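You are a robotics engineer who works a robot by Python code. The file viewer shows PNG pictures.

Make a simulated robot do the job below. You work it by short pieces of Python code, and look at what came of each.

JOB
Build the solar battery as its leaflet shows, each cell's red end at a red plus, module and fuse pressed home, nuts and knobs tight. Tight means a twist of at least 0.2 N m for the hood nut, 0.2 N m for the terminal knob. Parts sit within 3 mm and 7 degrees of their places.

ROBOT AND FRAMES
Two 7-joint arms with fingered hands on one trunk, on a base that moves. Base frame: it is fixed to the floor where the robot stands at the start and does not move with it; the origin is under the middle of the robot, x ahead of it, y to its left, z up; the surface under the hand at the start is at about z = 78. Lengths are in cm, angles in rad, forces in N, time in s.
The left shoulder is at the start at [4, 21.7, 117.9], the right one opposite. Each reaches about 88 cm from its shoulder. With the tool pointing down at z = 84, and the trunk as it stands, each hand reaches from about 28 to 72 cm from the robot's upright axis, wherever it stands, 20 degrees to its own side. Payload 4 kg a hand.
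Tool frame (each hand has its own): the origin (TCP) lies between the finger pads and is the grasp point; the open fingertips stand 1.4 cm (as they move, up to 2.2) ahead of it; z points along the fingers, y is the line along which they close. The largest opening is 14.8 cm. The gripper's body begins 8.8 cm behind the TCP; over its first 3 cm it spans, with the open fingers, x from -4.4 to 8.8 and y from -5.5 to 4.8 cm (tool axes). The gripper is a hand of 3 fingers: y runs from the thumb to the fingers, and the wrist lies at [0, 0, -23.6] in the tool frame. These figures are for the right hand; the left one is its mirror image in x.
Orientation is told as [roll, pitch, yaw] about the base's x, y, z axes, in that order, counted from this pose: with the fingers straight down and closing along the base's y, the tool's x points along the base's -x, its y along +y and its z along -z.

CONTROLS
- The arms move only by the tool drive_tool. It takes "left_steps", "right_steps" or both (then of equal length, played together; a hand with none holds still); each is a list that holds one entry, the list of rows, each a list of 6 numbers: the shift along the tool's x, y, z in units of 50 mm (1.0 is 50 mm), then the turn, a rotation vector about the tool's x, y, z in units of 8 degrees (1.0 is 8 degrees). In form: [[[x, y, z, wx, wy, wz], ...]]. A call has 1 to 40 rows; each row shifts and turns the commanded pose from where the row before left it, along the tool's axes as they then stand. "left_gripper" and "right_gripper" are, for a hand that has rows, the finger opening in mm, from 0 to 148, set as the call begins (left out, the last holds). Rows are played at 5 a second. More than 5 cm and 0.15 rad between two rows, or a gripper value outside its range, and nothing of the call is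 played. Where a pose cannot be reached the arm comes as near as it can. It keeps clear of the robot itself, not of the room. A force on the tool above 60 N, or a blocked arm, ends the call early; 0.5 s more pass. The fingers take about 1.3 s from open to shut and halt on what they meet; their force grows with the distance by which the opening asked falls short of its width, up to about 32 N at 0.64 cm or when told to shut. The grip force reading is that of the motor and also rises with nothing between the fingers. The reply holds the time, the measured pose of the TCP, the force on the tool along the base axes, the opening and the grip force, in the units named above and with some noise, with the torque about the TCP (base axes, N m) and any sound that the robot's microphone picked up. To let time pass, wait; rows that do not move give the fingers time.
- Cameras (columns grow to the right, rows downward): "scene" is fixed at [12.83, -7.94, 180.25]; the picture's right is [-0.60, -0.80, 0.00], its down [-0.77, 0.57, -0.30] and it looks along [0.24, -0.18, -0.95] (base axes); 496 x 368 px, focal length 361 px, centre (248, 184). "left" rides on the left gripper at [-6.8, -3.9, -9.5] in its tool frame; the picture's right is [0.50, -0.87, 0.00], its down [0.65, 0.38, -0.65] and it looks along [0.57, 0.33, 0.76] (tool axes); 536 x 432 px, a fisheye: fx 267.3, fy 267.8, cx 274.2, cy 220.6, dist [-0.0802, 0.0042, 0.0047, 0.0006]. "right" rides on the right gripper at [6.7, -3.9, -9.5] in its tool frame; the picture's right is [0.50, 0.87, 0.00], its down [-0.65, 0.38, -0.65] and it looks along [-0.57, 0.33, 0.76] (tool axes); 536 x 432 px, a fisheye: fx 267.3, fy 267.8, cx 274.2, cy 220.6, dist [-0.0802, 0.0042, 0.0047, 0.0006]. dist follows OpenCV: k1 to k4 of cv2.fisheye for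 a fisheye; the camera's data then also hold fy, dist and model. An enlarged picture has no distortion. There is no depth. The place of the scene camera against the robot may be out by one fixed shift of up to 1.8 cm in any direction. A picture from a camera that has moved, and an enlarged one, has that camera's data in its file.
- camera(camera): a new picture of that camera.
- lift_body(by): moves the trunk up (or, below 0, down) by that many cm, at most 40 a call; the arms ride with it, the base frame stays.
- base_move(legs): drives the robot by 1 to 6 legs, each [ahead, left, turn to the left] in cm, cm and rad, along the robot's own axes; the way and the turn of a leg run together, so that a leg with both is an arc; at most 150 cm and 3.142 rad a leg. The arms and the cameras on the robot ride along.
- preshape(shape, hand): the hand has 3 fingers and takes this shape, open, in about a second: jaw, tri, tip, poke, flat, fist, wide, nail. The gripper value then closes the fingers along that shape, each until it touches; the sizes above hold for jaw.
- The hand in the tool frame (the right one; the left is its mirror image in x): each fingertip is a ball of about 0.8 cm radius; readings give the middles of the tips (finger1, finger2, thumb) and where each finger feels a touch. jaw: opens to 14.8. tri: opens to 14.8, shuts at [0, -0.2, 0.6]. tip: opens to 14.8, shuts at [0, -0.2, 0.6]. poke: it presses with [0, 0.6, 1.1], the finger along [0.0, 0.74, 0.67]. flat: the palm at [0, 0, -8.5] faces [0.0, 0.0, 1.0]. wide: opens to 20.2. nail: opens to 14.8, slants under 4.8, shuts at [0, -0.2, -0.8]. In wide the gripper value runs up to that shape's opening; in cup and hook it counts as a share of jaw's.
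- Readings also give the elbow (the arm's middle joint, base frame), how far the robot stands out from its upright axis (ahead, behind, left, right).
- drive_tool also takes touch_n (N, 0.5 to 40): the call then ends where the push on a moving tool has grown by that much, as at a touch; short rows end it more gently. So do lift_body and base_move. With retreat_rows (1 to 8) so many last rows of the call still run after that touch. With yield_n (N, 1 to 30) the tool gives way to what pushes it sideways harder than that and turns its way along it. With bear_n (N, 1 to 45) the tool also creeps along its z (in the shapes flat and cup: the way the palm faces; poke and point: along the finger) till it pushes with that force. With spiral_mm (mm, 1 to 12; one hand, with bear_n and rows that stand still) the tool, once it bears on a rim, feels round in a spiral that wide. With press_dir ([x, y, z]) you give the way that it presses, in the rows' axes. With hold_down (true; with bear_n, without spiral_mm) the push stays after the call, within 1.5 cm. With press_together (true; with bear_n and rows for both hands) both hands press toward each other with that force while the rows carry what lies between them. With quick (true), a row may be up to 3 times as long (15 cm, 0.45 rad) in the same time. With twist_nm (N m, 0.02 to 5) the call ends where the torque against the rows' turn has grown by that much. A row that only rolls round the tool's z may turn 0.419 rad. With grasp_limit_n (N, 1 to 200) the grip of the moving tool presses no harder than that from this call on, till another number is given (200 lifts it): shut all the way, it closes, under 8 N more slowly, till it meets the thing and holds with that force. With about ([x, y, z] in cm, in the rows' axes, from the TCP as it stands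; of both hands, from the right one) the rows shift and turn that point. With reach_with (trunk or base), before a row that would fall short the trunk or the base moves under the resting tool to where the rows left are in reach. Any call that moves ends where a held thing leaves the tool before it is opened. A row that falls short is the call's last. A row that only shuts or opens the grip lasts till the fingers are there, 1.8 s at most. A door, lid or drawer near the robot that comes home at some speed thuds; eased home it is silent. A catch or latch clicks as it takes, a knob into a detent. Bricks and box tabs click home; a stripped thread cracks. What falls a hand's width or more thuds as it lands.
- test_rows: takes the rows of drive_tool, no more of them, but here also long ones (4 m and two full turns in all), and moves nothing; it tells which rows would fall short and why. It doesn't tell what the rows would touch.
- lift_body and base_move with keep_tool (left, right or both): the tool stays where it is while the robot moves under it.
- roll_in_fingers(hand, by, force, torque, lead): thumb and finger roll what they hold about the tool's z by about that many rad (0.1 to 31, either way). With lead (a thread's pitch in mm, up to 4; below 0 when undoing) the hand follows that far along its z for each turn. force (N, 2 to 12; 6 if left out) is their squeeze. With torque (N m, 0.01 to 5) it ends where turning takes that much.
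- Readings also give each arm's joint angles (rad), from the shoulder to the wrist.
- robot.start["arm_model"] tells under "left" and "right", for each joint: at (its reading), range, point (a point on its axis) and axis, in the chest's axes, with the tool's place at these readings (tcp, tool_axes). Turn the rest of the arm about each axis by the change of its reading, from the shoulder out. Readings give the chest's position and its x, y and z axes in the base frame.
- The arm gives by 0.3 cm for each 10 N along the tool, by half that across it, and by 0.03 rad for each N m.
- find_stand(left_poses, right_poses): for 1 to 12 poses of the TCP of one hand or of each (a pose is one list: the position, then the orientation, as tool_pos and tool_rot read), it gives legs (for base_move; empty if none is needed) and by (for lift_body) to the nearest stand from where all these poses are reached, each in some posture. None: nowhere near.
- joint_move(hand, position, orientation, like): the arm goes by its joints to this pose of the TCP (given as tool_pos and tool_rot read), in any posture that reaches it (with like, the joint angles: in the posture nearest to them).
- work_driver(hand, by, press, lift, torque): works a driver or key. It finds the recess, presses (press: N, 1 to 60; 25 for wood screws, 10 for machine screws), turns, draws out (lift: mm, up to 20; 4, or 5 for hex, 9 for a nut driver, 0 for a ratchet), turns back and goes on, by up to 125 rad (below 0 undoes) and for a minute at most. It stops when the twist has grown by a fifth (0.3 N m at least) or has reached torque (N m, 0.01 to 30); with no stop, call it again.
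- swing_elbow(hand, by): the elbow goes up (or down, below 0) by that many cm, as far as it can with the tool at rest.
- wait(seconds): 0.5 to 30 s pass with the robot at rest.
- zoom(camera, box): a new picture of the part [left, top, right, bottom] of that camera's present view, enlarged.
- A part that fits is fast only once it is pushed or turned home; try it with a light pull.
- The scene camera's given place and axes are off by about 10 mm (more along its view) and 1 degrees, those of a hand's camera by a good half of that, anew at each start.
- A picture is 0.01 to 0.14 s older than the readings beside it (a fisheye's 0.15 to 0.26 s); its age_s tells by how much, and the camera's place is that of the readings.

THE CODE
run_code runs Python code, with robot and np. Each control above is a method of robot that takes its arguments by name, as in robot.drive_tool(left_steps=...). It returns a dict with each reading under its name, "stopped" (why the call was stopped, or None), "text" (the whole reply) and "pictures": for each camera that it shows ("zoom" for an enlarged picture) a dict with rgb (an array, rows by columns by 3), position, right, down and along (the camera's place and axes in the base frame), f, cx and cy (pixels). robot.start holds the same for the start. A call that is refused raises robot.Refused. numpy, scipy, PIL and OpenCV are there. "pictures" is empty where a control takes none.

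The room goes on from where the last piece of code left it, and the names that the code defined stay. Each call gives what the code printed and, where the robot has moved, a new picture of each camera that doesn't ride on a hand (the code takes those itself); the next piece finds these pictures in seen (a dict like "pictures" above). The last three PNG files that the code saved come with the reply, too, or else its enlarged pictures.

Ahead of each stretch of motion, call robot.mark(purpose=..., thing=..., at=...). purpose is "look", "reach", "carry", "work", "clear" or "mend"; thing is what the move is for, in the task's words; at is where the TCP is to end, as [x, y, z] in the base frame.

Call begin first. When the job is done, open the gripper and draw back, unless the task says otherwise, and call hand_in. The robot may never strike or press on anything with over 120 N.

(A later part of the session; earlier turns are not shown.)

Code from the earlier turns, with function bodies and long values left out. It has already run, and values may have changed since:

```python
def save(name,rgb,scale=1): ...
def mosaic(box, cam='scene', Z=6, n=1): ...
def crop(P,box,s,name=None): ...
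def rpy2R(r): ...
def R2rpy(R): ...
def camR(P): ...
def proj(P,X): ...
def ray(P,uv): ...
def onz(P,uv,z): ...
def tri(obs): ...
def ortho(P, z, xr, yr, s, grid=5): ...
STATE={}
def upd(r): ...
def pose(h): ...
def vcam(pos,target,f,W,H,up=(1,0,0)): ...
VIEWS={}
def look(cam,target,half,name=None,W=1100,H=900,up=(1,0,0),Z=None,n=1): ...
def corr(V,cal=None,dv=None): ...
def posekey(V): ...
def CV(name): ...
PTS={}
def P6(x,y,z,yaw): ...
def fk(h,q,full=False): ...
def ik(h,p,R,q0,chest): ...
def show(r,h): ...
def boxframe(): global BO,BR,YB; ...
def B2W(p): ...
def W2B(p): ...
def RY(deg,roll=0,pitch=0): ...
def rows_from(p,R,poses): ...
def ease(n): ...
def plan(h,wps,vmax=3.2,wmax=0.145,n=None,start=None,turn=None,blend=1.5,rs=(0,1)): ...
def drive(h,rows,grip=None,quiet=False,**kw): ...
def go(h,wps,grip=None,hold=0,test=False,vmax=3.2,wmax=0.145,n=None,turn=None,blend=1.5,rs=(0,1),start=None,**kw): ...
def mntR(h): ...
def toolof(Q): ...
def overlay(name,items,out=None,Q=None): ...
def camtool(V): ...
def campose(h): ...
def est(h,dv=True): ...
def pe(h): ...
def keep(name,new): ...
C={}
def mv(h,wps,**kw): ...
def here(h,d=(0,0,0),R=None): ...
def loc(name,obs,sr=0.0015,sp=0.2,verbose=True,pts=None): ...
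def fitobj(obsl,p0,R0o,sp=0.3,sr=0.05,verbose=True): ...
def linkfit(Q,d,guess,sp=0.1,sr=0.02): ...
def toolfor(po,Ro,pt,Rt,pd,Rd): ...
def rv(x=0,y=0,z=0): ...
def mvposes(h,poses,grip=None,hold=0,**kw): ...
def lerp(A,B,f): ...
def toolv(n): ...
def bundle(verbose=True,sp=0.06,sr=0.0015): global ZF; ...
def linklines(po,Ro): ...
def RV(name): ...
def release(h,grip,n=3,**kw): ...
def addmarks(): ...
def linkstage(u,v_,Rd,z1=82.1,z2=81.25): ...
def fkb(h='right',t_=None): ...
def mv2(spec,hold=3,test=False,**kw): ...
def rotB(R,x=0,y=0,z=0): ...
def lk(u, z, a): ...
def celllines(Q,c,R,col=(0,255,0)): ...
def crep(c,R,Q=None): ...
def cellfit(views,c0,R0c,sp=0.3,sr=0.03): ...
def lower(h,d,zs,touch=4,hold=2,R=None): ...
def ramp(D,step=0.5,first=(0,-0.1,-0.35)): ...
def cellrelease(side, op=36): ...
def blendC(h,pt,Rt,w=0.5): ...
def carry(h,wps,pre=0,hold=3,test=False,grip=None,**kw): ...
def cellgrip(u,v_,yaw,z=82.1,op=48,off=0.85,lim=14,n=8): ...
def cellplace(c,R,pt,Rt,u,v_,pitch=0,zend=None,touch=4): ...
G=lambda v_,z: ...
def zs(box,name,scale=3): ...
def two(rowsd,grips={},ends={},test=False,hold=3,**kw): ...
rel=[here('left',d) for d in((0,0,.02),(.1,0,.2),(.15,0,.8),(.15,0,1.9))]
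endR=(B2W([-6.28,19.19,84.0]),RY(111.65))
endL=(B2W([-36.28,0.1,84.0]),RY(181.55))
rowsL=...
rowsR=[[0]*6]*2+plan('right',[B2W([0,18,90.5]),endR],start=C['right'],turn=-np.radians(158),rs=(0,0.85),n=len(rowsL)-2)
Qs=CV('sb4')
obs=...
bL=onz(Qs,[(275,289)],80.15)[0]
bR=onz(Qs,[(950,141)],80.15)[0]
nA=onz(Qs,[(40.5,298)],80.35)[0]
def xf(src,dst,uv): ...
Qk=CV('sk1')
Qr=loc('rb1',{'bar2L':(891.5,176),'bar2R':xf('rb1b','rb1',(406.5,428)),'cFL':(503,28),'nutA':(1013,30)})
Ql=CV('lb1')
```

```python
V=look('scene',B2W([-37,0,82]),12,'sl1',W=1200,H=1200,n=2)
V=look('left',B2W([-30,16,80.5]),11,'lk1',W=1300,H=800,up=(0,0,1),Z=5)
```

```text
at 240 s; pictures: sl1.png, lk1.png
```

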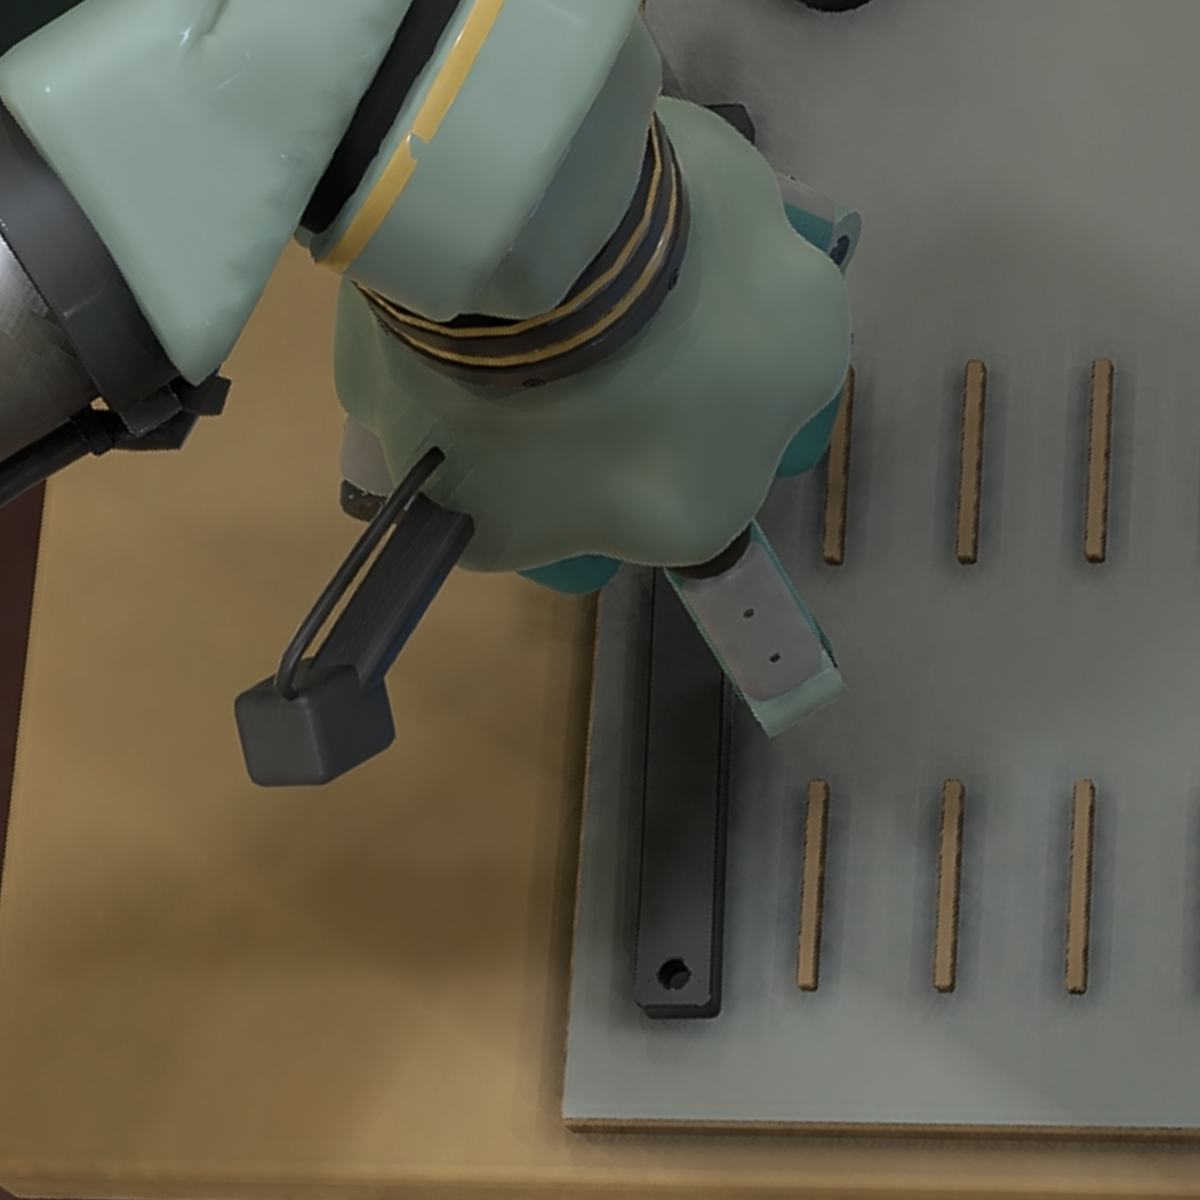

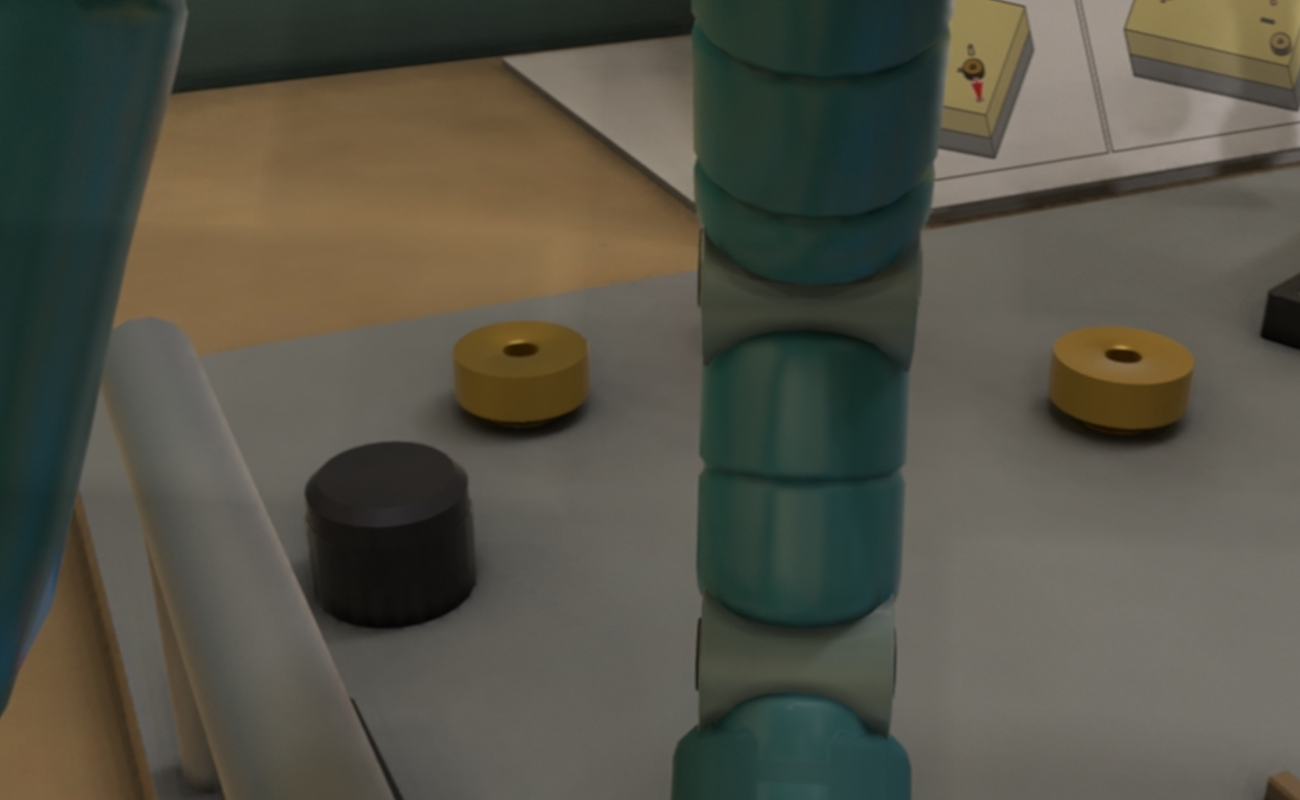

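```python
Qs=CV('sl1')
print('barN',W2B(onz(Qs,[(674,974)],80.15)[0]))
PTS['barN']=onz(Qs,[(674,974)],80.15)[0]
PTS['nutA']=onz(Qk,[(1199.5,751.5)],80.25)[0];PTS['nutB']=onz(Qk,[(586,479)],80.25)[0]
PTS['rk1']=onz(Qs,[(833,558)],79.45)[0];PTS['rk2']=onz(Qs,[(818,783)],79.45)[0];PTS['rk3']=onz(Qs,[(807,985)],79.45)[0];PTS['rk4']=onz(Qs,[(1084,783)],79.45)[0];PTS['trNL']=onz(Qs,[(563,1116)],79.05)[0]
Ql=loc('lb1',{'barN':xf('lb1b','lb1',(427.5,394)),'nutA':xf('lk1','lb1',(1122.5,354)),'nutB':xf('lk1','lb1',(520.5,348)),'trNL':xf('lb1b','lb1',(750,528))},sp=0.4,sr=0.003)
for k in ['rk1','rk2','rk3','trNL']: print(k,W2B(PTS[k]),proj(Ql,PTS[k]))
for uv in [(990,997),(720,460),(583,170),(860,990),(672,560)]: print(W2B(onz(Ql,[uv],80.15)[0]))
for z in (84.5,85.1,85.5):
    a=onz(Ql,[(595,309),(553,312),(638,305)],z);print('handle end',W2B(a[0]),np.linalg.norm(a[1]-a[2]))
print('blk top',tri([(Qk,(316,720)),(Ql,xf('lk1','lb1',(386,476)))]),W2B(tri([(Qk,(316,720)),(Ql,xf('lk1','lb1',(386,476)))])[0]))
```

```text
barN [-36.731  -7.882  80.15 ]
loc lb1 d [ 0.043 -0.433  0.03 ] [-0.027 -0.146  0.121] res {'barN': [6.3, 1.6], 'nutA': [-0.3, 0.0], 'nutB': [-0.5, -0.2], 'trNL': [-2.1, -1.1]} 
  tool box [-35.75   0.26  83.89] rpy [ -0.01  -0.03 181.9 ]
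rk1 [-34.135   1.247  79.45 ] [[856.497 493.369]]
rk2 [-34.162  -3.631  79.45 ] [[989.095 743.757]]
rk3 [-34.135  -7.893  79.45 ] [[1155.371 1049.85 ]]
trNL [-39.091 -10.578  79.05 ] [[ 892.305 1505.647]]
[-36.042  -6.657  80.15 ]
[-36.384   2.29   80.15 ]
[-36.529  10.858  80.15 ]
[-37.545  -6.047  80.15 ]
[-37.815   0.653  80.15 ]
handle end [-38.241   2.196  84.5  ] 1.1219838140844596
handle end [-38.349   1.59   85.1  ] 1.0448055732438906
handle end [-38.422   1.187  85.5  ] 0.9933534126835083
blk top (array([65.339, 11.38 , 80.814]), [0.032804753240315725, 0.03280475324031252]) [-34.872  15.315  80.814]
at 240 s; pictures: none, as the robot has not moved
```

```python
blendC('right',*Qr['toolpose'],w=0.7);blendC('left',*Ql['toolpose'],w=0.9)
gR=(B2W([-6.31,19.25,80.47]),RY(111.7));gL=(B2W([-36.5,-0.65,80.47]),RY(181.6))
def down(h,g,fr=(0.55,1,1,1,1,1,1),zs=(0.02,0.15,0.4,0.65,0.85,0.95,1)):
    A=C[h];out=[]
    for f,z in zip(fr,zs):
        p,R=lerp(A,g,f);p=p.copy();p[2]=A[0][2]+(g[0][2]-A[0][2])*z;out.append((p,R))
    return rows_from(*A,out)
robot.mark(purpose='reach',thing='bar',at=[float(x) for x in gR[0]])
r=two({'left':down('left',gL),'right':down('right',gR)},ends={'left':gL,'right':gR},hold=3,touch_n=6)
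V=look('right',B2W([-6.54,19.84,80.1]),5,'rb2',W=1100,H=800,up=(0,0,1),Z=3)
V=look('left',B2W([-37,-0.6,80.1]),5,'lb2',W=1100,H=800,up=(0,0,1),Z=3)
```

```text
chain now [-6.18 19.27 83.89]
   chain now [-35.8    0.24  83.9 ]
t=243.0 left pos [49.64, 14.77, 80.68] rot [  0.    -0.06 176.93] F [0.1, -1.1, -0.3] T [-0.01, -0.02, -0.01] open 3.34 grip 0.1 stopped: None
   C [-36.5   -0.65  80.47] meas [-36.9   -0.66  80.6 ] rpy [ -0.01  -0.09 181.72] tips [[-2.12, 1.21, 0.57], [2.09, 1.16, 0.65], [-0.06, -2.51, 0.57]] q [1.206, 0.906, -1.496, 1.887, -2.386, 1.73, 1.976]
t=243.0 right pos [66.87, -17.5, 80.46] rot [  0.06   0.   107.14] F [-0.4, 0.2, 0.8] T [0.03, -0.03, -0.03] open 3.56 grip 0.1 stopped: None
   C [-6.31 19.25 80.47] meas [-6.15 19.19 80.63] rpy [  0.02   0.01 111.83] tips [[2.24, 1.35, 0.44], [-2.21, 1.31, 0.6], [0.12, -2.62, 0.58]] q [1.428, 0.073, -1.794, 0.82, -1.97, 1.545, 0.01]
   >> left_mean force: [0.09, -0.03, 0.31]
   >> right_mean force: [0.52, 0.93, 0.87]
   >> right_touch: [-, -, [0.05, -2.81, 1.53]]
at 243 s; pictures: scene, rb2.png, lb2.png
```

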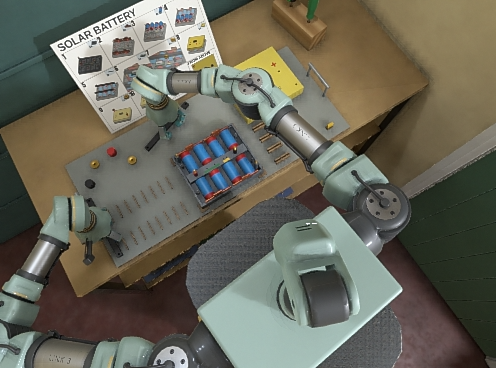

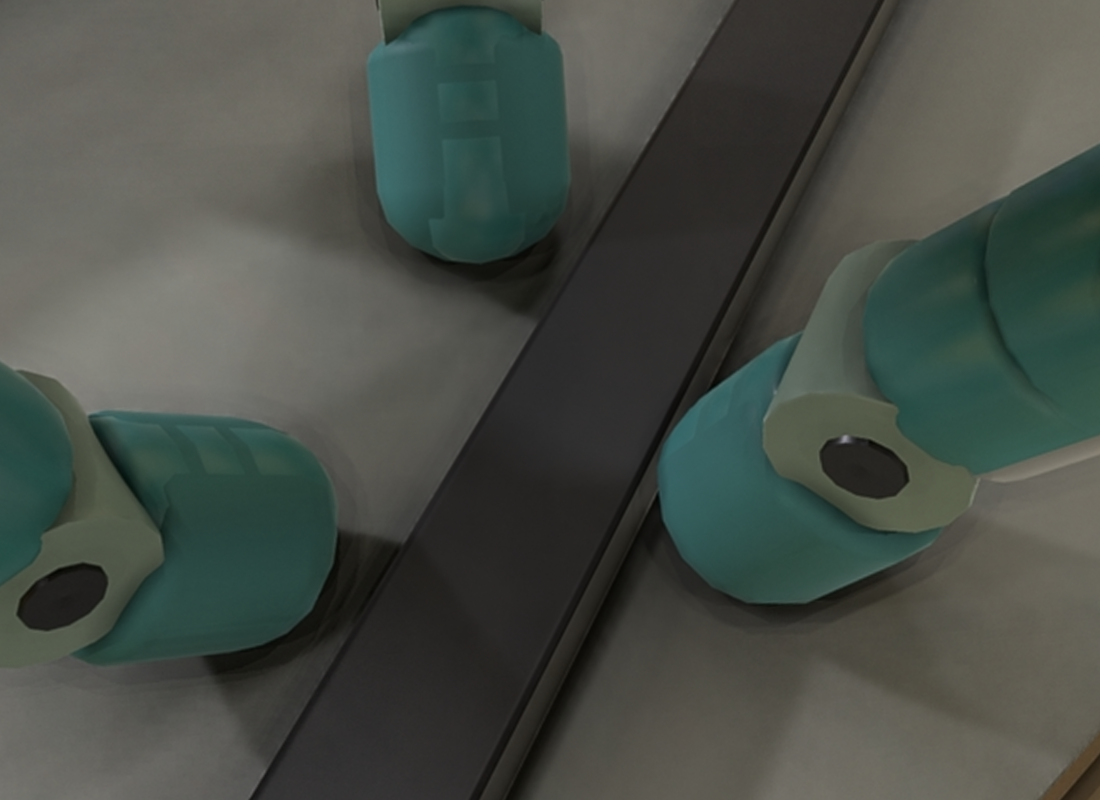

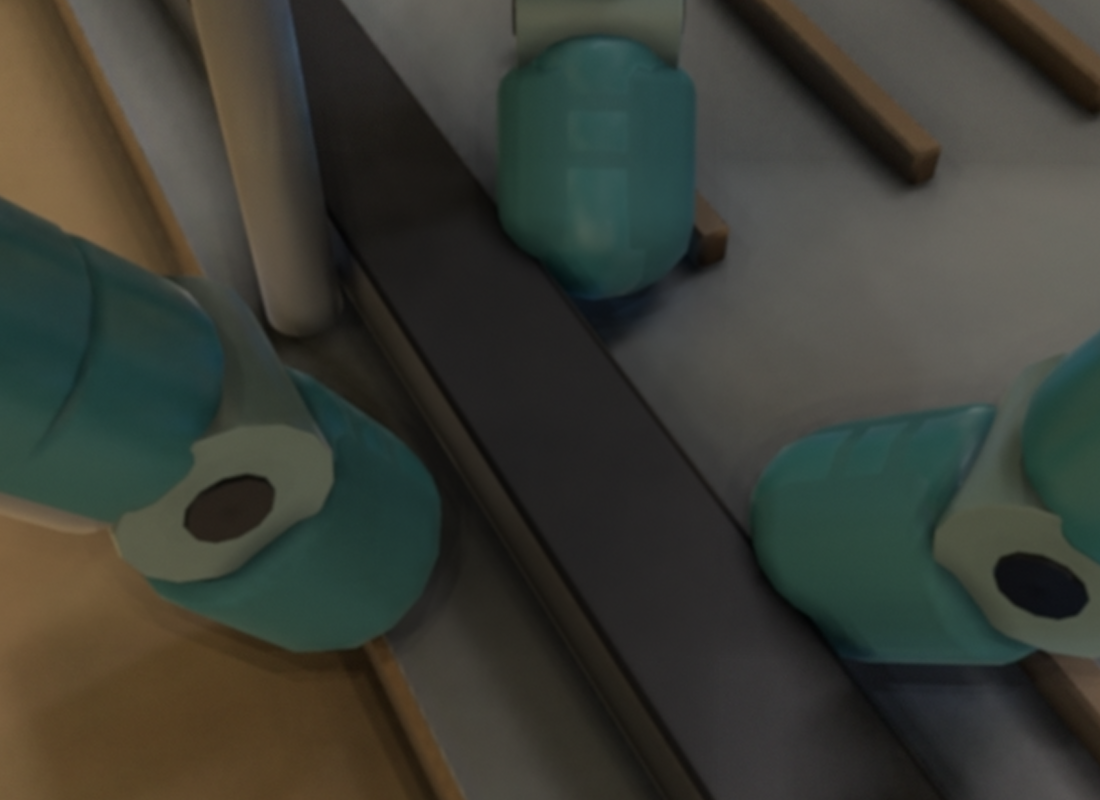

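```python
def tq(name):
    "view expressed in the tool frame"
    V=VIEWS[name];T=camtool(V);return T
for nm,ptsl,z in [('rb2',[(735,3),(252,797),(878,3),(474,797)],0.37),('lb2',[(342,2),(940,795),(335,215),(708,797)],0.45)]:
    T=camtool(VIEWS[nm]);print(nm,np.round(onz(T,ptsl,z),2))
```

```text
rb2 [[-5.8  -0.33  0.37]
 [ 4.4  -0.3   0.37]
 [-6.47 -1.8   0.37]
 [ 3.71 -1.8   0.37]]
lb2 [[ 6.51  0.22  0.45]
 [-4.51  0.14  0.45]
 [ 3.27 -1.28  0.45]
 [-3.7  -1.35  0.45]]
at 243 s; pictures: none, as the robot has not moved
```

```python
def tsh(h,d): return (C[h][0]+C[h][1]@np.asarray(d,float),C[h][1])
eL=tsh('left',(0,0.28,0.1));eR=tsh('right',(0,-0.2,0.0))
r=two({'left':rows_from(*C['left'],[eL]),'right':rows_from(*C['right'],[eR])},grips={'left':0,'right':0},ends={'left':eL,'right':eR},hold=7,grasp_limit_n=20)
V=look('right',B2W([-6.54,19.84,80.1]),5,'rb2',W=1100,H=800,up=(0,0,1),Z=3)
V=look('left',B2W([-37,-0.6,80.1]),5,'lb2',W=1100,H=800,up=(0,0,1),Z=3)
```

```text
t=244.8 left pos [49.7, 14.57, 80.45] rot [ -0.11   0.   176.59] F [0.3, 1.6, 2.3] T [0.03, -0.01, -0.04] open 1.88 grip 20.5 stopped: None
   C [-36.22  -0.64  80.37] meas [-36.79  -0.6   80.42] rpy [ -0.12  -0.05 181.29] tips [[-0.59, 0.75, 0.22], [0.58, 0.81, 0.32], [-0.08, -1.97, 0.6]] q [1.206, 0.902, -1.497, 1.89, -2.389, 1.73, 1.974]
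t=244.8 right pos [67.01, -17.5, 80.48] rot [  0.06   0.   107.03] F [0.4, -0.1, -0.4] T [0.0, 0.0, 0.01] open 2.07 grip 19.9 stopped: None
   C [-6.38 19.44 80.47] meas [-6.22 19.42 80.55] rpy [  0.04  -0.03 111.8 ] tips [[0.49, 0.82, 0.17], [-0.67, 0.83, 0.14], [-0.06, -1.8, 0.47]] q [1.426, 0.063, -1.794, 0.798, -1.967, 1.546, -0.003]
   >> left_mean force: [1.07, 0.51, 2.39]
   >> left_touch: [[-0.27, 0.38, 0.53], [0.32, 0.45, 0.49], [-0.07, -1.34, 0.65]]
   >> right_mean force: [0.63, -0.34, 1.9]
   >> right_touch: [[0.33, 0.52, 0.38], -, [0.05, -1.36, 0.42]]
at 245 s; pictures: scene, rb2.png, lb2.png
```

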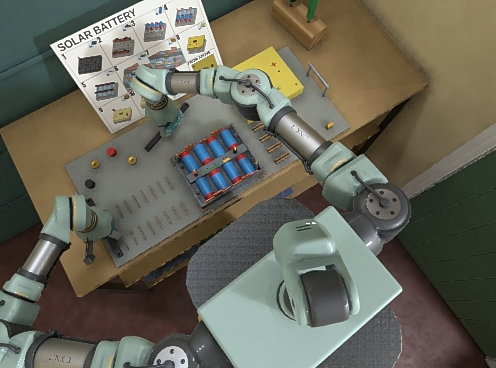

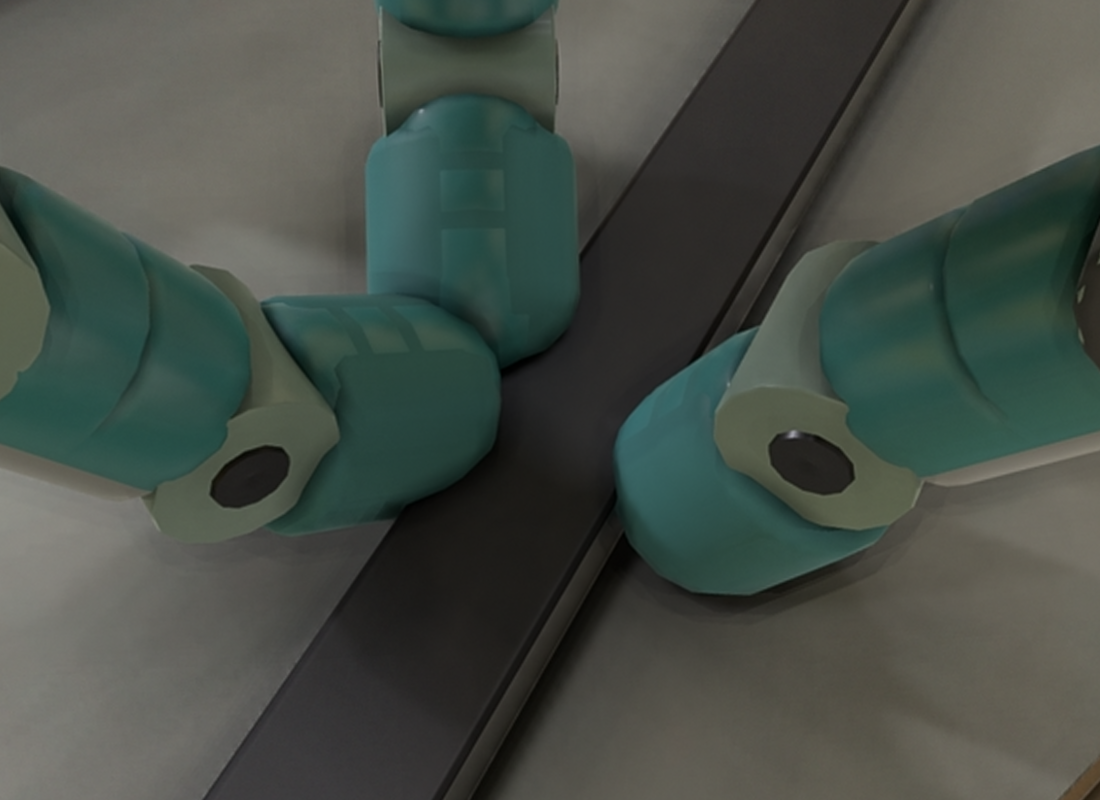

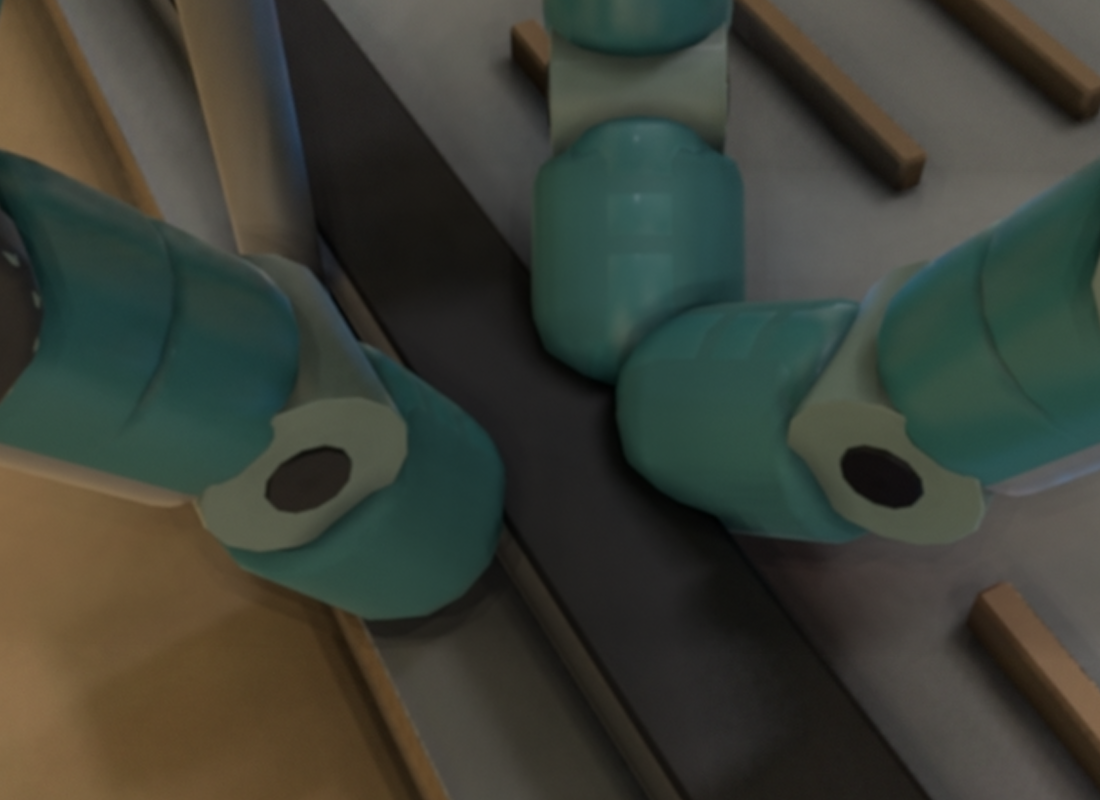

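```python
for nm,h,ptsl,z in [('rb2','right',[(755,3),(205,797),(895,3),(443,797)],0.37),('lb2','left',[(326,2),(930,795),(318,232),(690,797)],0.35)]:
    T=camtool(VIEWS[nm]);print(nm,np.round(onz(T,ptsl,z),2))
    overlay(nm,[('ball',np.array(t),0.8) for t in STATE[h+'_fingertips']]+[('pt',np.array(t)) for t in STATE[h+'_touch'] if t is not None],out=nm+'o',Q=T)
V=look('scene',B2W([-6.4,19.5,81]),5,'sb5',W=1100,H=900,n=2)
```

```text
rb2 [[-6.14  0.    0.37]
 [ 4.55  0.18  0.37]
 [-6.86 -1.45  0.37]
 [ 3.74 -1.42  0.37]]
lb2 [[ 6.66 -0.03  0.35]
 [-4.5   0.06  0.35]
 [ 3.13 -1.6   0.35]
 [-3.67 -1.49  0.35]]
at 245 s; pictures: rb2o.png, lb2o.png, sb5.png
```

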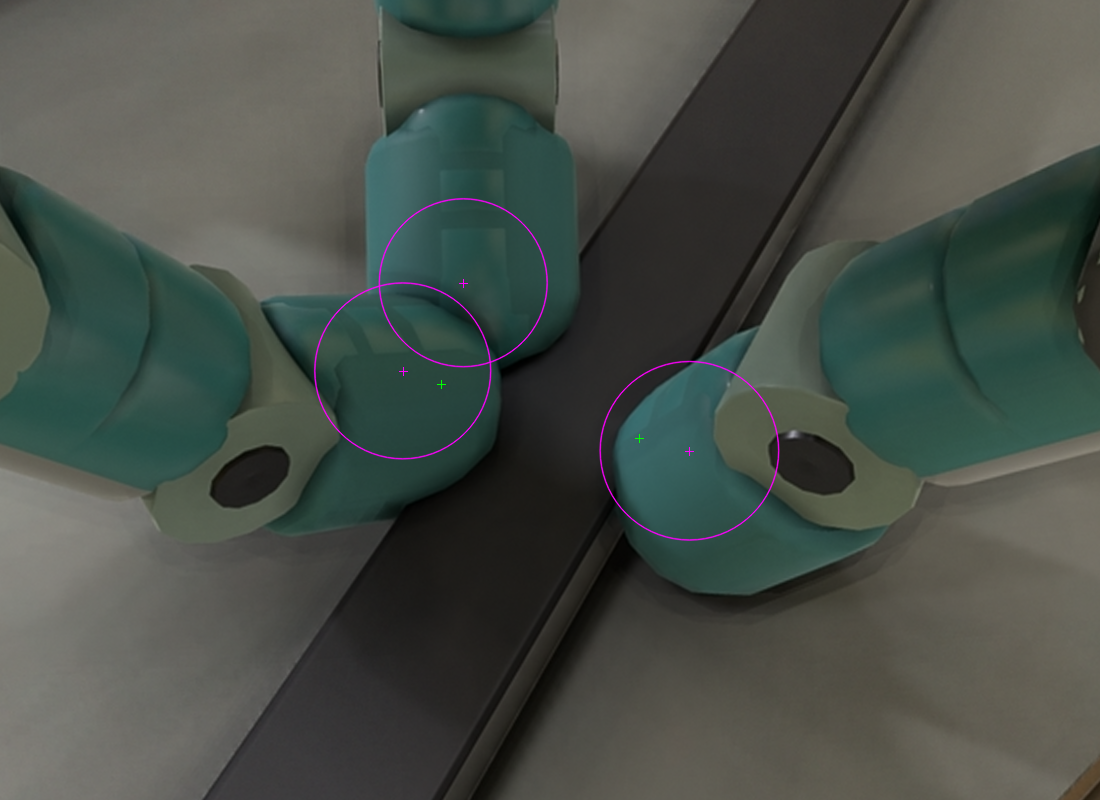

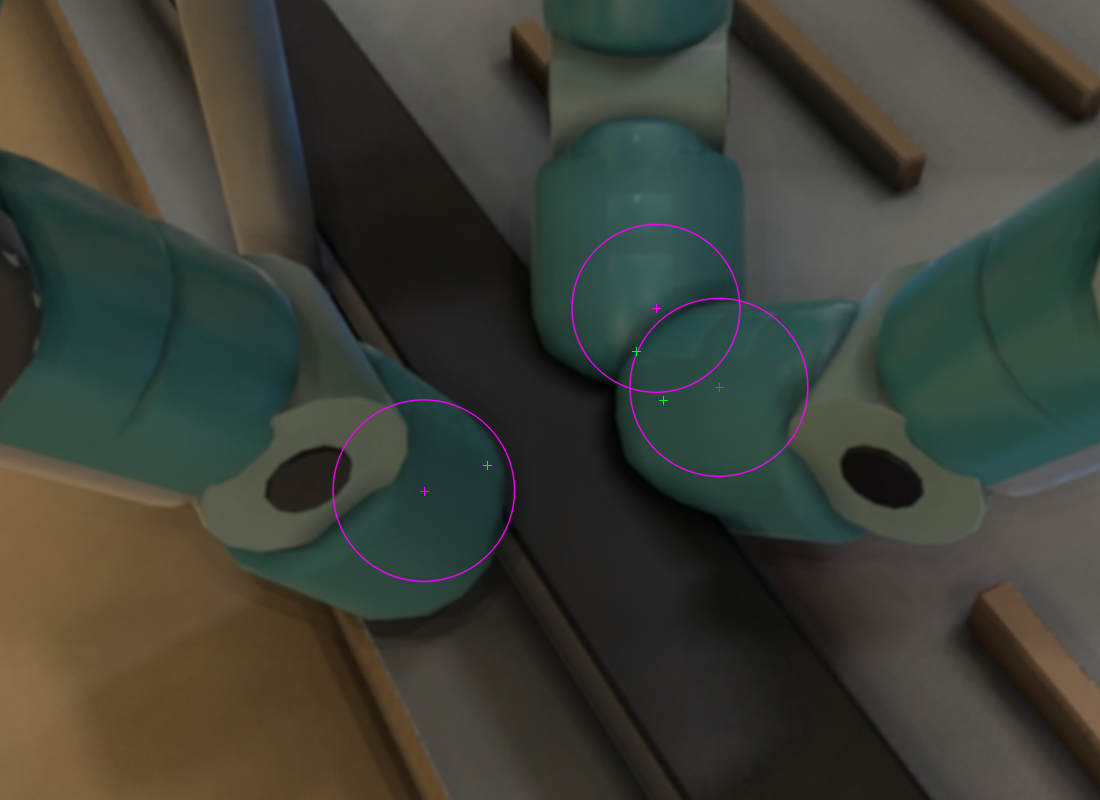

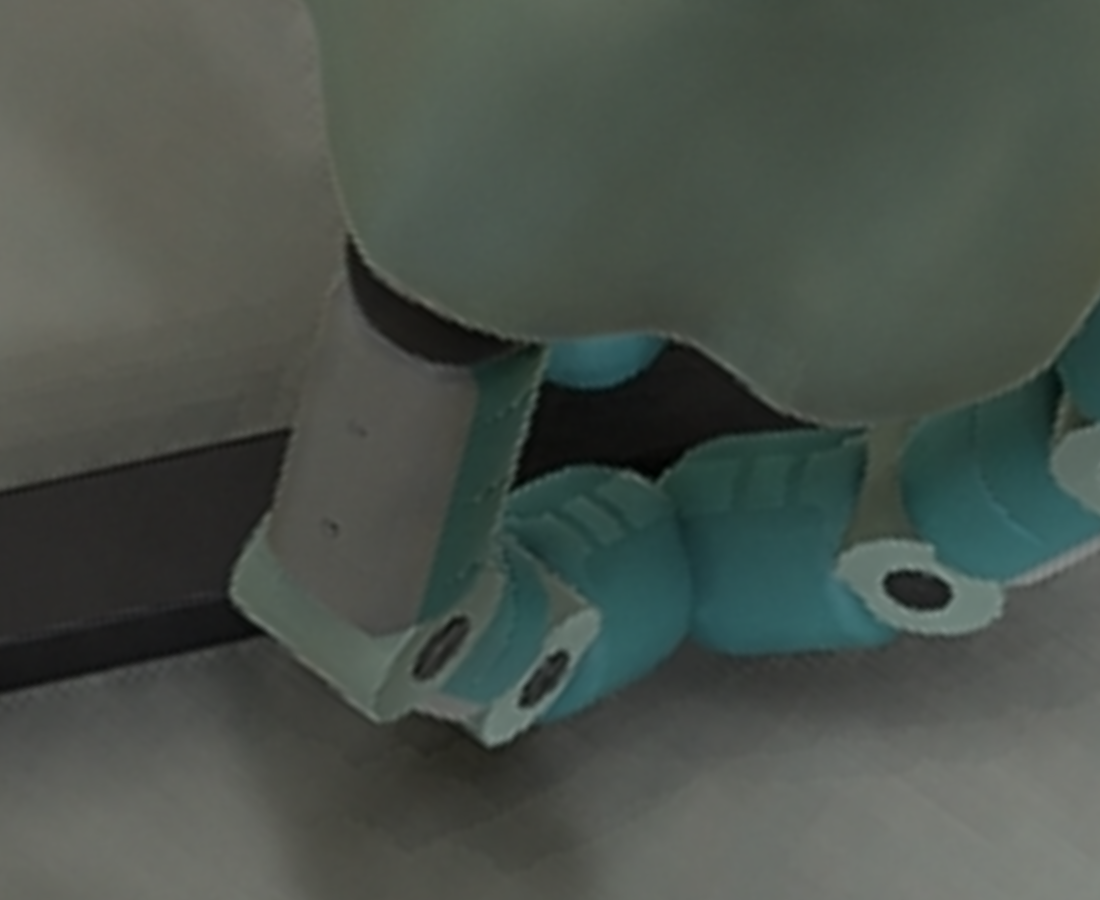

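```python
eL=here('left',(0,0,3.6));eR=here('right',(0,0,3.8))
robot.mark(purpose='mend',thing='bar',at=[float(x) for x in eR[0]])
def up(h,D): return rows_from(*C[h],[here(h,(0,0,z*D)) for z in (0,0,0.08,0.3,0.6,0.87,1)])
r=two({'left':up('left',3.6),'right':up('right',3.8)},grips={'left':30,'right':30},ends={'left':eL,'right':eR},hold=0)
r=upd(robot.preshape(shape='nail',hand='right'));show(r,'right');print(r['right_fingertips'])
r=mvposes('right',[C['right']]*6,grip=28)
V=look('right',C['right'][0],7,'rn1',W=1300,H=1000,up=(0,0,1),Z=3)
T=camtool(V);overlay('rn1',[('ball',np.array(t),0.8) for t in STATE['right_fingertips']],out='rn1',Q=T)
V=look('scene',C['right'][0]+[0,0,1],9,'sb5',W=1300,H=1000,n=2)
```

```text
t=247.6 left pos [49.36, 14.26, 84.04] rot [  0.    -0.11 176.59] F [-1.2, -0.1, -0.1] T [-0.02, 0.0, -0.01] open 2.88 grip 0.1 stopped: None
   C [-36.22  -0.64  83.97] meas [-36.55  -0.82  84.04] rpy [  0.07  -0.1  181.32] tips [[-2.01, 1.04, 0.6], [1.94, 1.2, 0.53], [0.03, -2.28, 0.58]] q [1.276, 0.922, -1.484, 1.937, -2.36, 1.805, 1.96]
t=247.6 right pos [67.06, -17.35, 84.09] rot [  0.17   0.   107.03] F [0.5, 0.3, 0.0] T [-0.02, -0.02, 0.02] open 3.16 grip 0.1 stopped: None
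   C [-6.38 19.44 84.27] meas [-6.22 19.47 84.2 ] rpy [  0.09  -0.06 111.83] tips [[1.93, 1.08, 0.54], [-2.05, 1.07, 0.64], [0.0, -2.32, 0.47]] q [1.494, 0.087, -1.796, 0.86, -1.955, 1.602, 0.003]
t=248.5 right pos [67.06, -17.35, 84.1] rot [  0.17   0.   107.03] F [0.2, -0.7, -0.8] T [-0.02, -0.03, -0.03] open 13.92 grip 0.1 stopped: None
[[7.0, 3.97, 0.68], [-6.97, 3.96, 0.72], [-0.03, -8.18, 0.61]]
t=252.0 right pos [67.09, -17.45, 84.32] rot [  0.17   0.   107.03] F [-0.3, -0.4, 0.2] T [0.01, -0.03, 0.02] open 2.73 grip 0.0 stopped: None
   >> left_mean force: [0.04, 0.05, 0.01]
   >> right_mean force: [-0.01, 0.01, 0.0]
   C [-6.38 19.44 84.27] meas [-6.25 19.47 84.35] rpy [  0.12  -0.01 111.8 ] tips [[1.78, 1.08, -0.73], [-1.87, 1.1, -0.84], [0.0, -2.14, -0.81]]
at 252 s; pictures: scene, rn1.png, sb5.png
```

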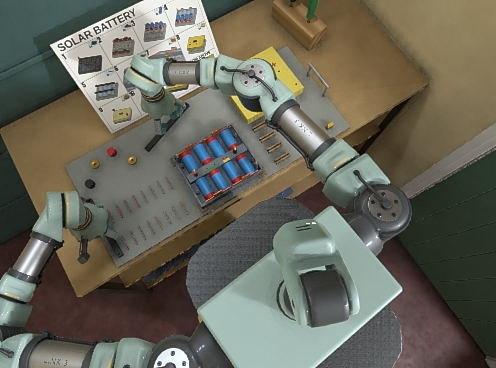

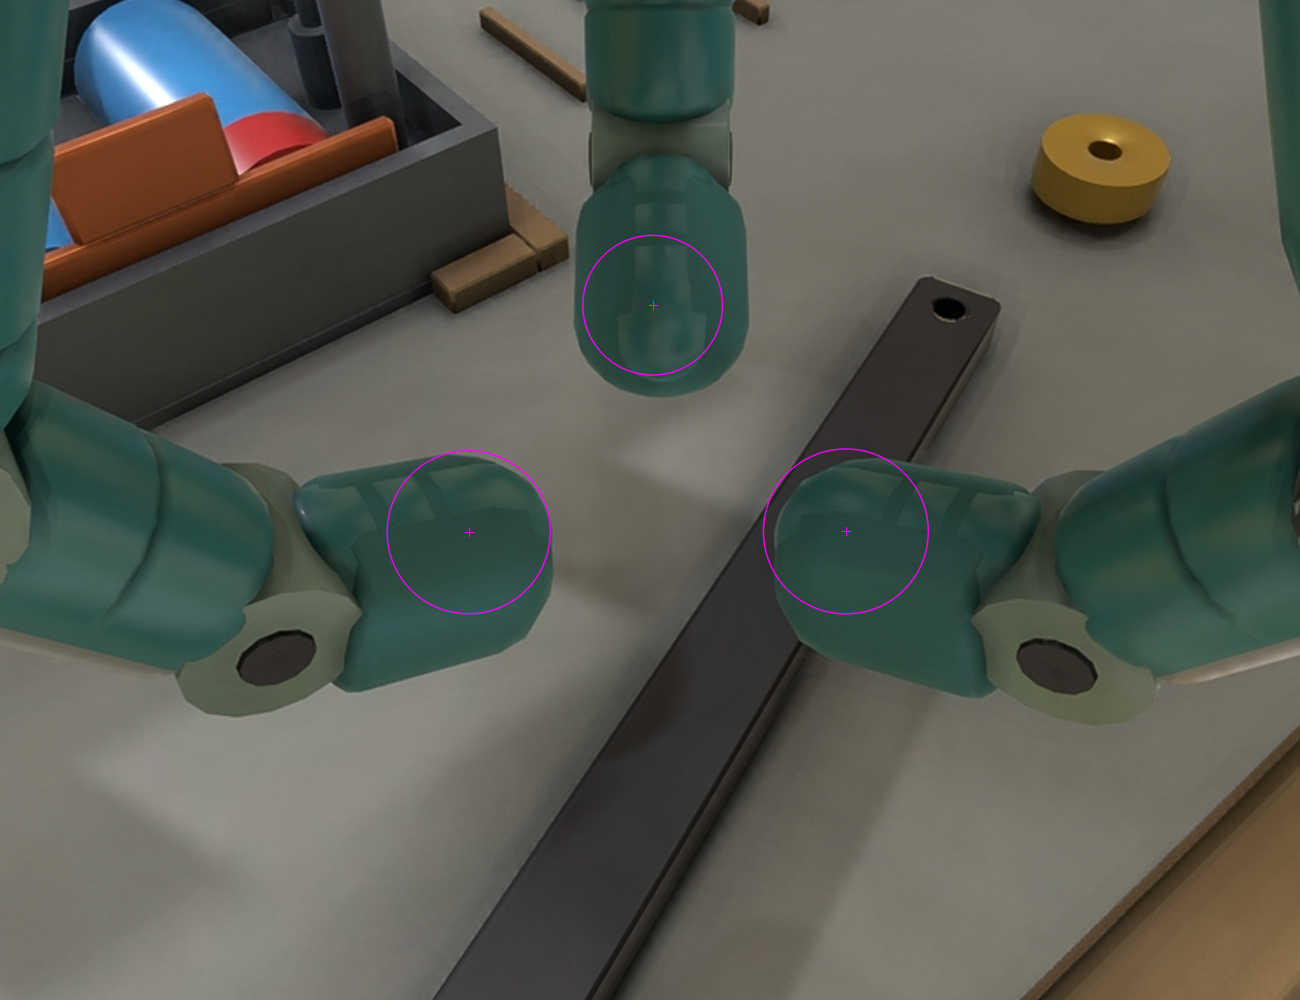

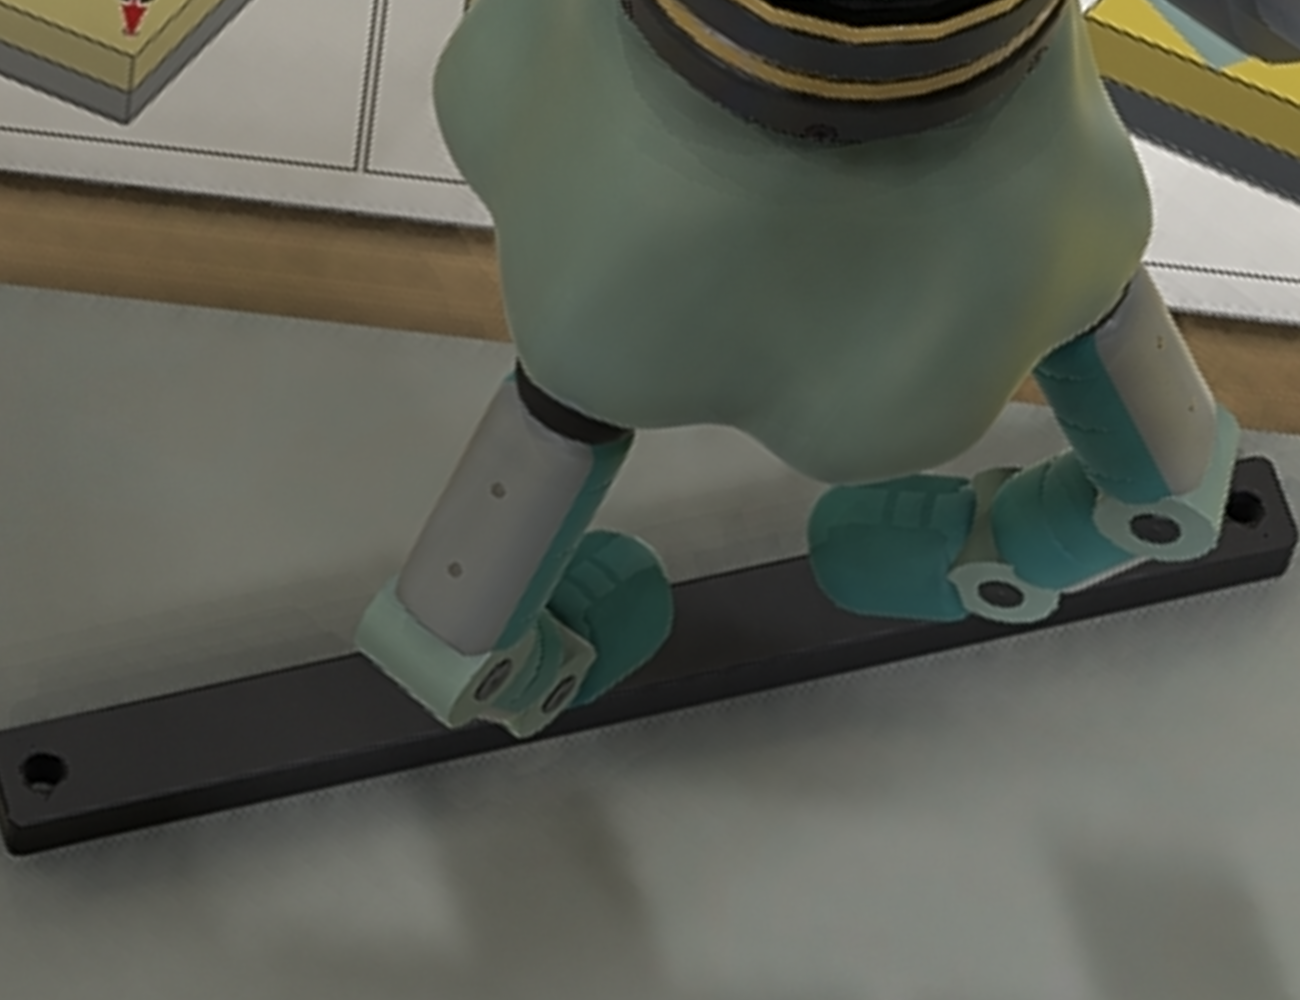

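```python
Qs=CV('sb5')
bL=onz(Qs,[(44,772)],80.15)[0];bR=onz(Qs,[(1243,508)],80.15)[0];print(W2B(bL),W2B(bR),np.linalg.norm(bL-bR))
PTS['bar2L']=bL;PTS['bar2R']=bR
Qr=loc('rn1',{'bar2L':(949,308),'cFL':(497,127),'nutA':(1104.5,150)})
print(W2B(onz(Qr,[(435,997)],80.15)[0]),W2B(onz(Qr,[(588,997)],80.15)[0]))
d=W2B(bR)-W2B(bL);ang=np.degrees(np.arctan2(d[1],d[0]));cen=(bL+bR)/2;print(ang,W2B(cen))
pt,Rt=Qr['toolpose'];print('bar centre in tool',Rt.T@(cen-pt))
T=camtool(VIEWS['rn1']);print(np.round(onz(T,[(435,997),(588,997),(949,308)],pt[2]-80.15),2))
```

```text
[-15.187  16.255  80.15 ] [ 2.035 22.913 80.15 ] 18.46413755688373
loc rn1 d [-0.232 -0.1    0.083] [-0.031  0.006 -0.037] res {'bar2L': [-1.7, -5.2], 'cFL': [-0.3, 0.1], 'nutA': [1.9, 3.6]} 
  tool box [-6.12 19.27 84.45] rpy [  0.09   0.01 111.79]
[-1.646 20.768 80.15 ] [-3.04  21.869 80.15 ]
21.13902036541761 [-6.576 19.584 80.15 ]
bar centre in tool [-0.312 -0.472  4.296]
[[ 4.71  0.26  4.3 ]
 [ 3.82 -1.28  4.3 ]
 [-9.43 -0.65  4.3 ]]
at 252 s; pictures: none, as the robot has not moved
```

```python
blendC('right',*Qr['toolpose'],w=0.7)
gR=(B2W([-6.38,19.07,79.2]),RY(111.15))
robot.mark(purpose='reach',thing='bar',at=[float(x) for x in gR[0]])
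rows=down('right',gR,fr=(0.55,1,1,1,1,1,1,1,1,1,1),zs=(0.02,0.1,0.2,0.3,0.4,0.5,0.6,0.7,0.8,0.9,1))
r=two({'right':rows},ends={'right':gR},hold=3,touch_n=3)
V=look('right',B2W([-6.54,19.6,80.1]),5,'rb2',W=1100,H=800,up=(0,0,1),Z=3)
```

```text
chain now [-6.2  19.32 84.39]
t=255.1 right pos [66.8, -17.25, 79.14] rot [  0.06  -0.06 106.46] F [-0.4, -0.1, 0.9] T [0.02, -0.03, -0.03] open 2.72 grip 0.1 stopped: None
   C [-6.38 19.07 79.2 ] meas [-6.46 19.11 79.1 ] rpy [  0.1   -0.01 111.23] tips [[1.78, 1.08, -0.73], [-1.87, 1.1, -0.84], [0.0, -2.14, -0.81]] q [1.401, 0.047, -1.801, 0.77, -1.965, 1.524, 0.005]
   >> left_mean force: [0.05, 0.04, 0.01]
   >> right_mean force: [0.61, 0.13, -0.04]
   >> right_touch: [-, -, [0.01, -1.86, -0.3]]
at 255 s; pictures: scene, rb2.png
```

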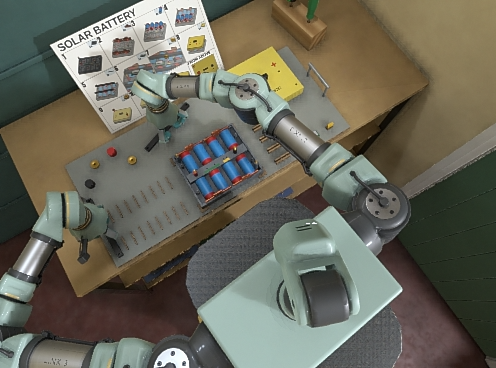

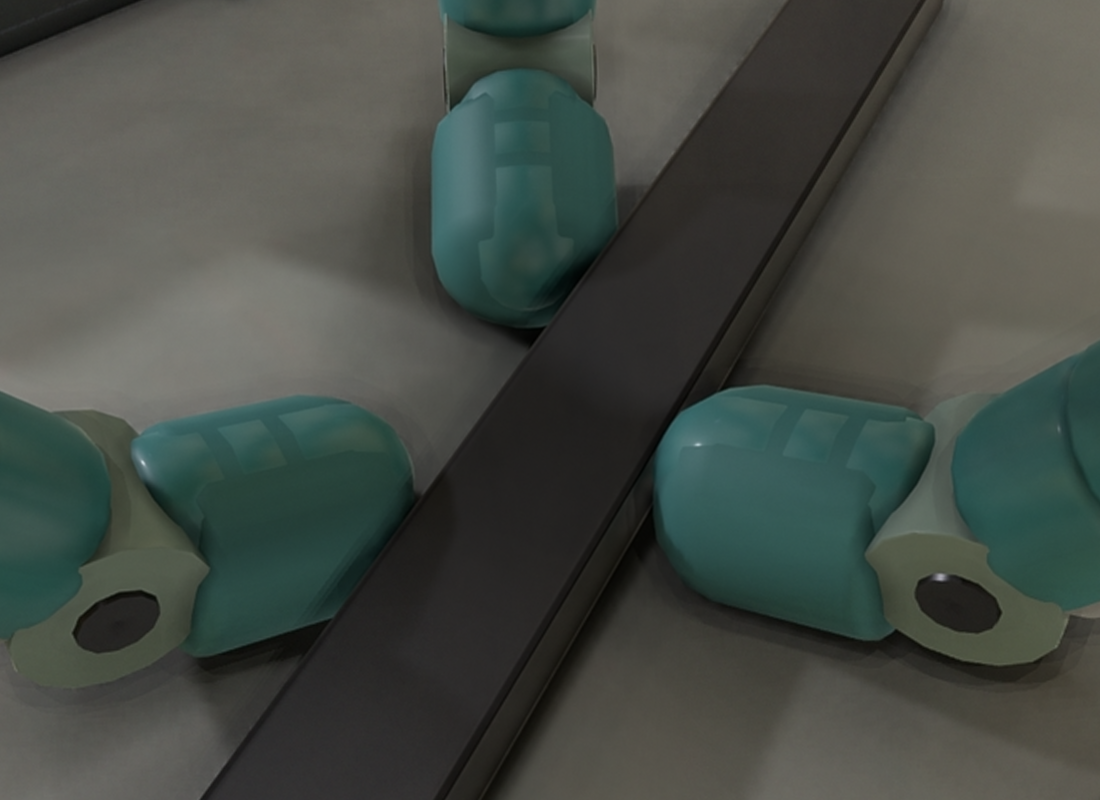

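```python
r=mvposes('right',[C['right']]*3,bear_n=3)
r=mvposes('right',[C['right']]*5,grip=0,bear_n=3,grasp_limit_n=8)
V=look('right',B2W([-6.54,19.6,80.1]),5,'rb2',W=1100,H=800,up=(0,0,1),Z=3)
```

```text
t=255.9 right pos [66.83, -17.23, 79.09] rot [  0.06  -0.06 106.46] F [-0.1, -0.1, 3.9] T [0.01, -0.02, -0.02] open 2.79 grip 0.1 stopped: None
   >> left_mean force: [0.1, 0.25, 0.02]
   >> right_mean force: [0.12, -0.55, 2.07]
   >> right_touch: [[1.64, 0.79, -0.04], [-1.64, 0.94, -0.04], [-0.02, -2.11, -0.1]]
   C [-6.48 19.13 79.05] meas [-6.48 19.13 79.05] rpy [  0.06  -0.   111.2 ] tips [[1.91, 1.08, -0.8], [-1.87, 1.1, -0.84], [0.0, -2.14, -0.81]]
t=257.6 right pos [66.8, -17.3, 79.09] rot [  0.06  -0.06 106.46] F [0.4, -1.1, -0.2] T [0.01, 0.0, -0.01] open 1.89 grip 8.4 stopped: None
   >> left_mean force: [0.03, 0.21, 0.25]
   >> right_mean force: [-0.37, 0.37, 2.37]
   >> right_touch: [[1.12, 0.2, -0.84], [-0.74, 0.21, -0.57], [0.0, -1.43, -0.78]]
   C [-6.41 19.1  79.05] meas [-6.41 19.1  79.05] rpy [  0.1    0.   111.22] tips [[1.22, 0.89, -1.03], [-0.98, 0.75, -0.93], [-0.02, -2.06, -0.76]]
at 258 s; pictures: scene, rb2.png
```

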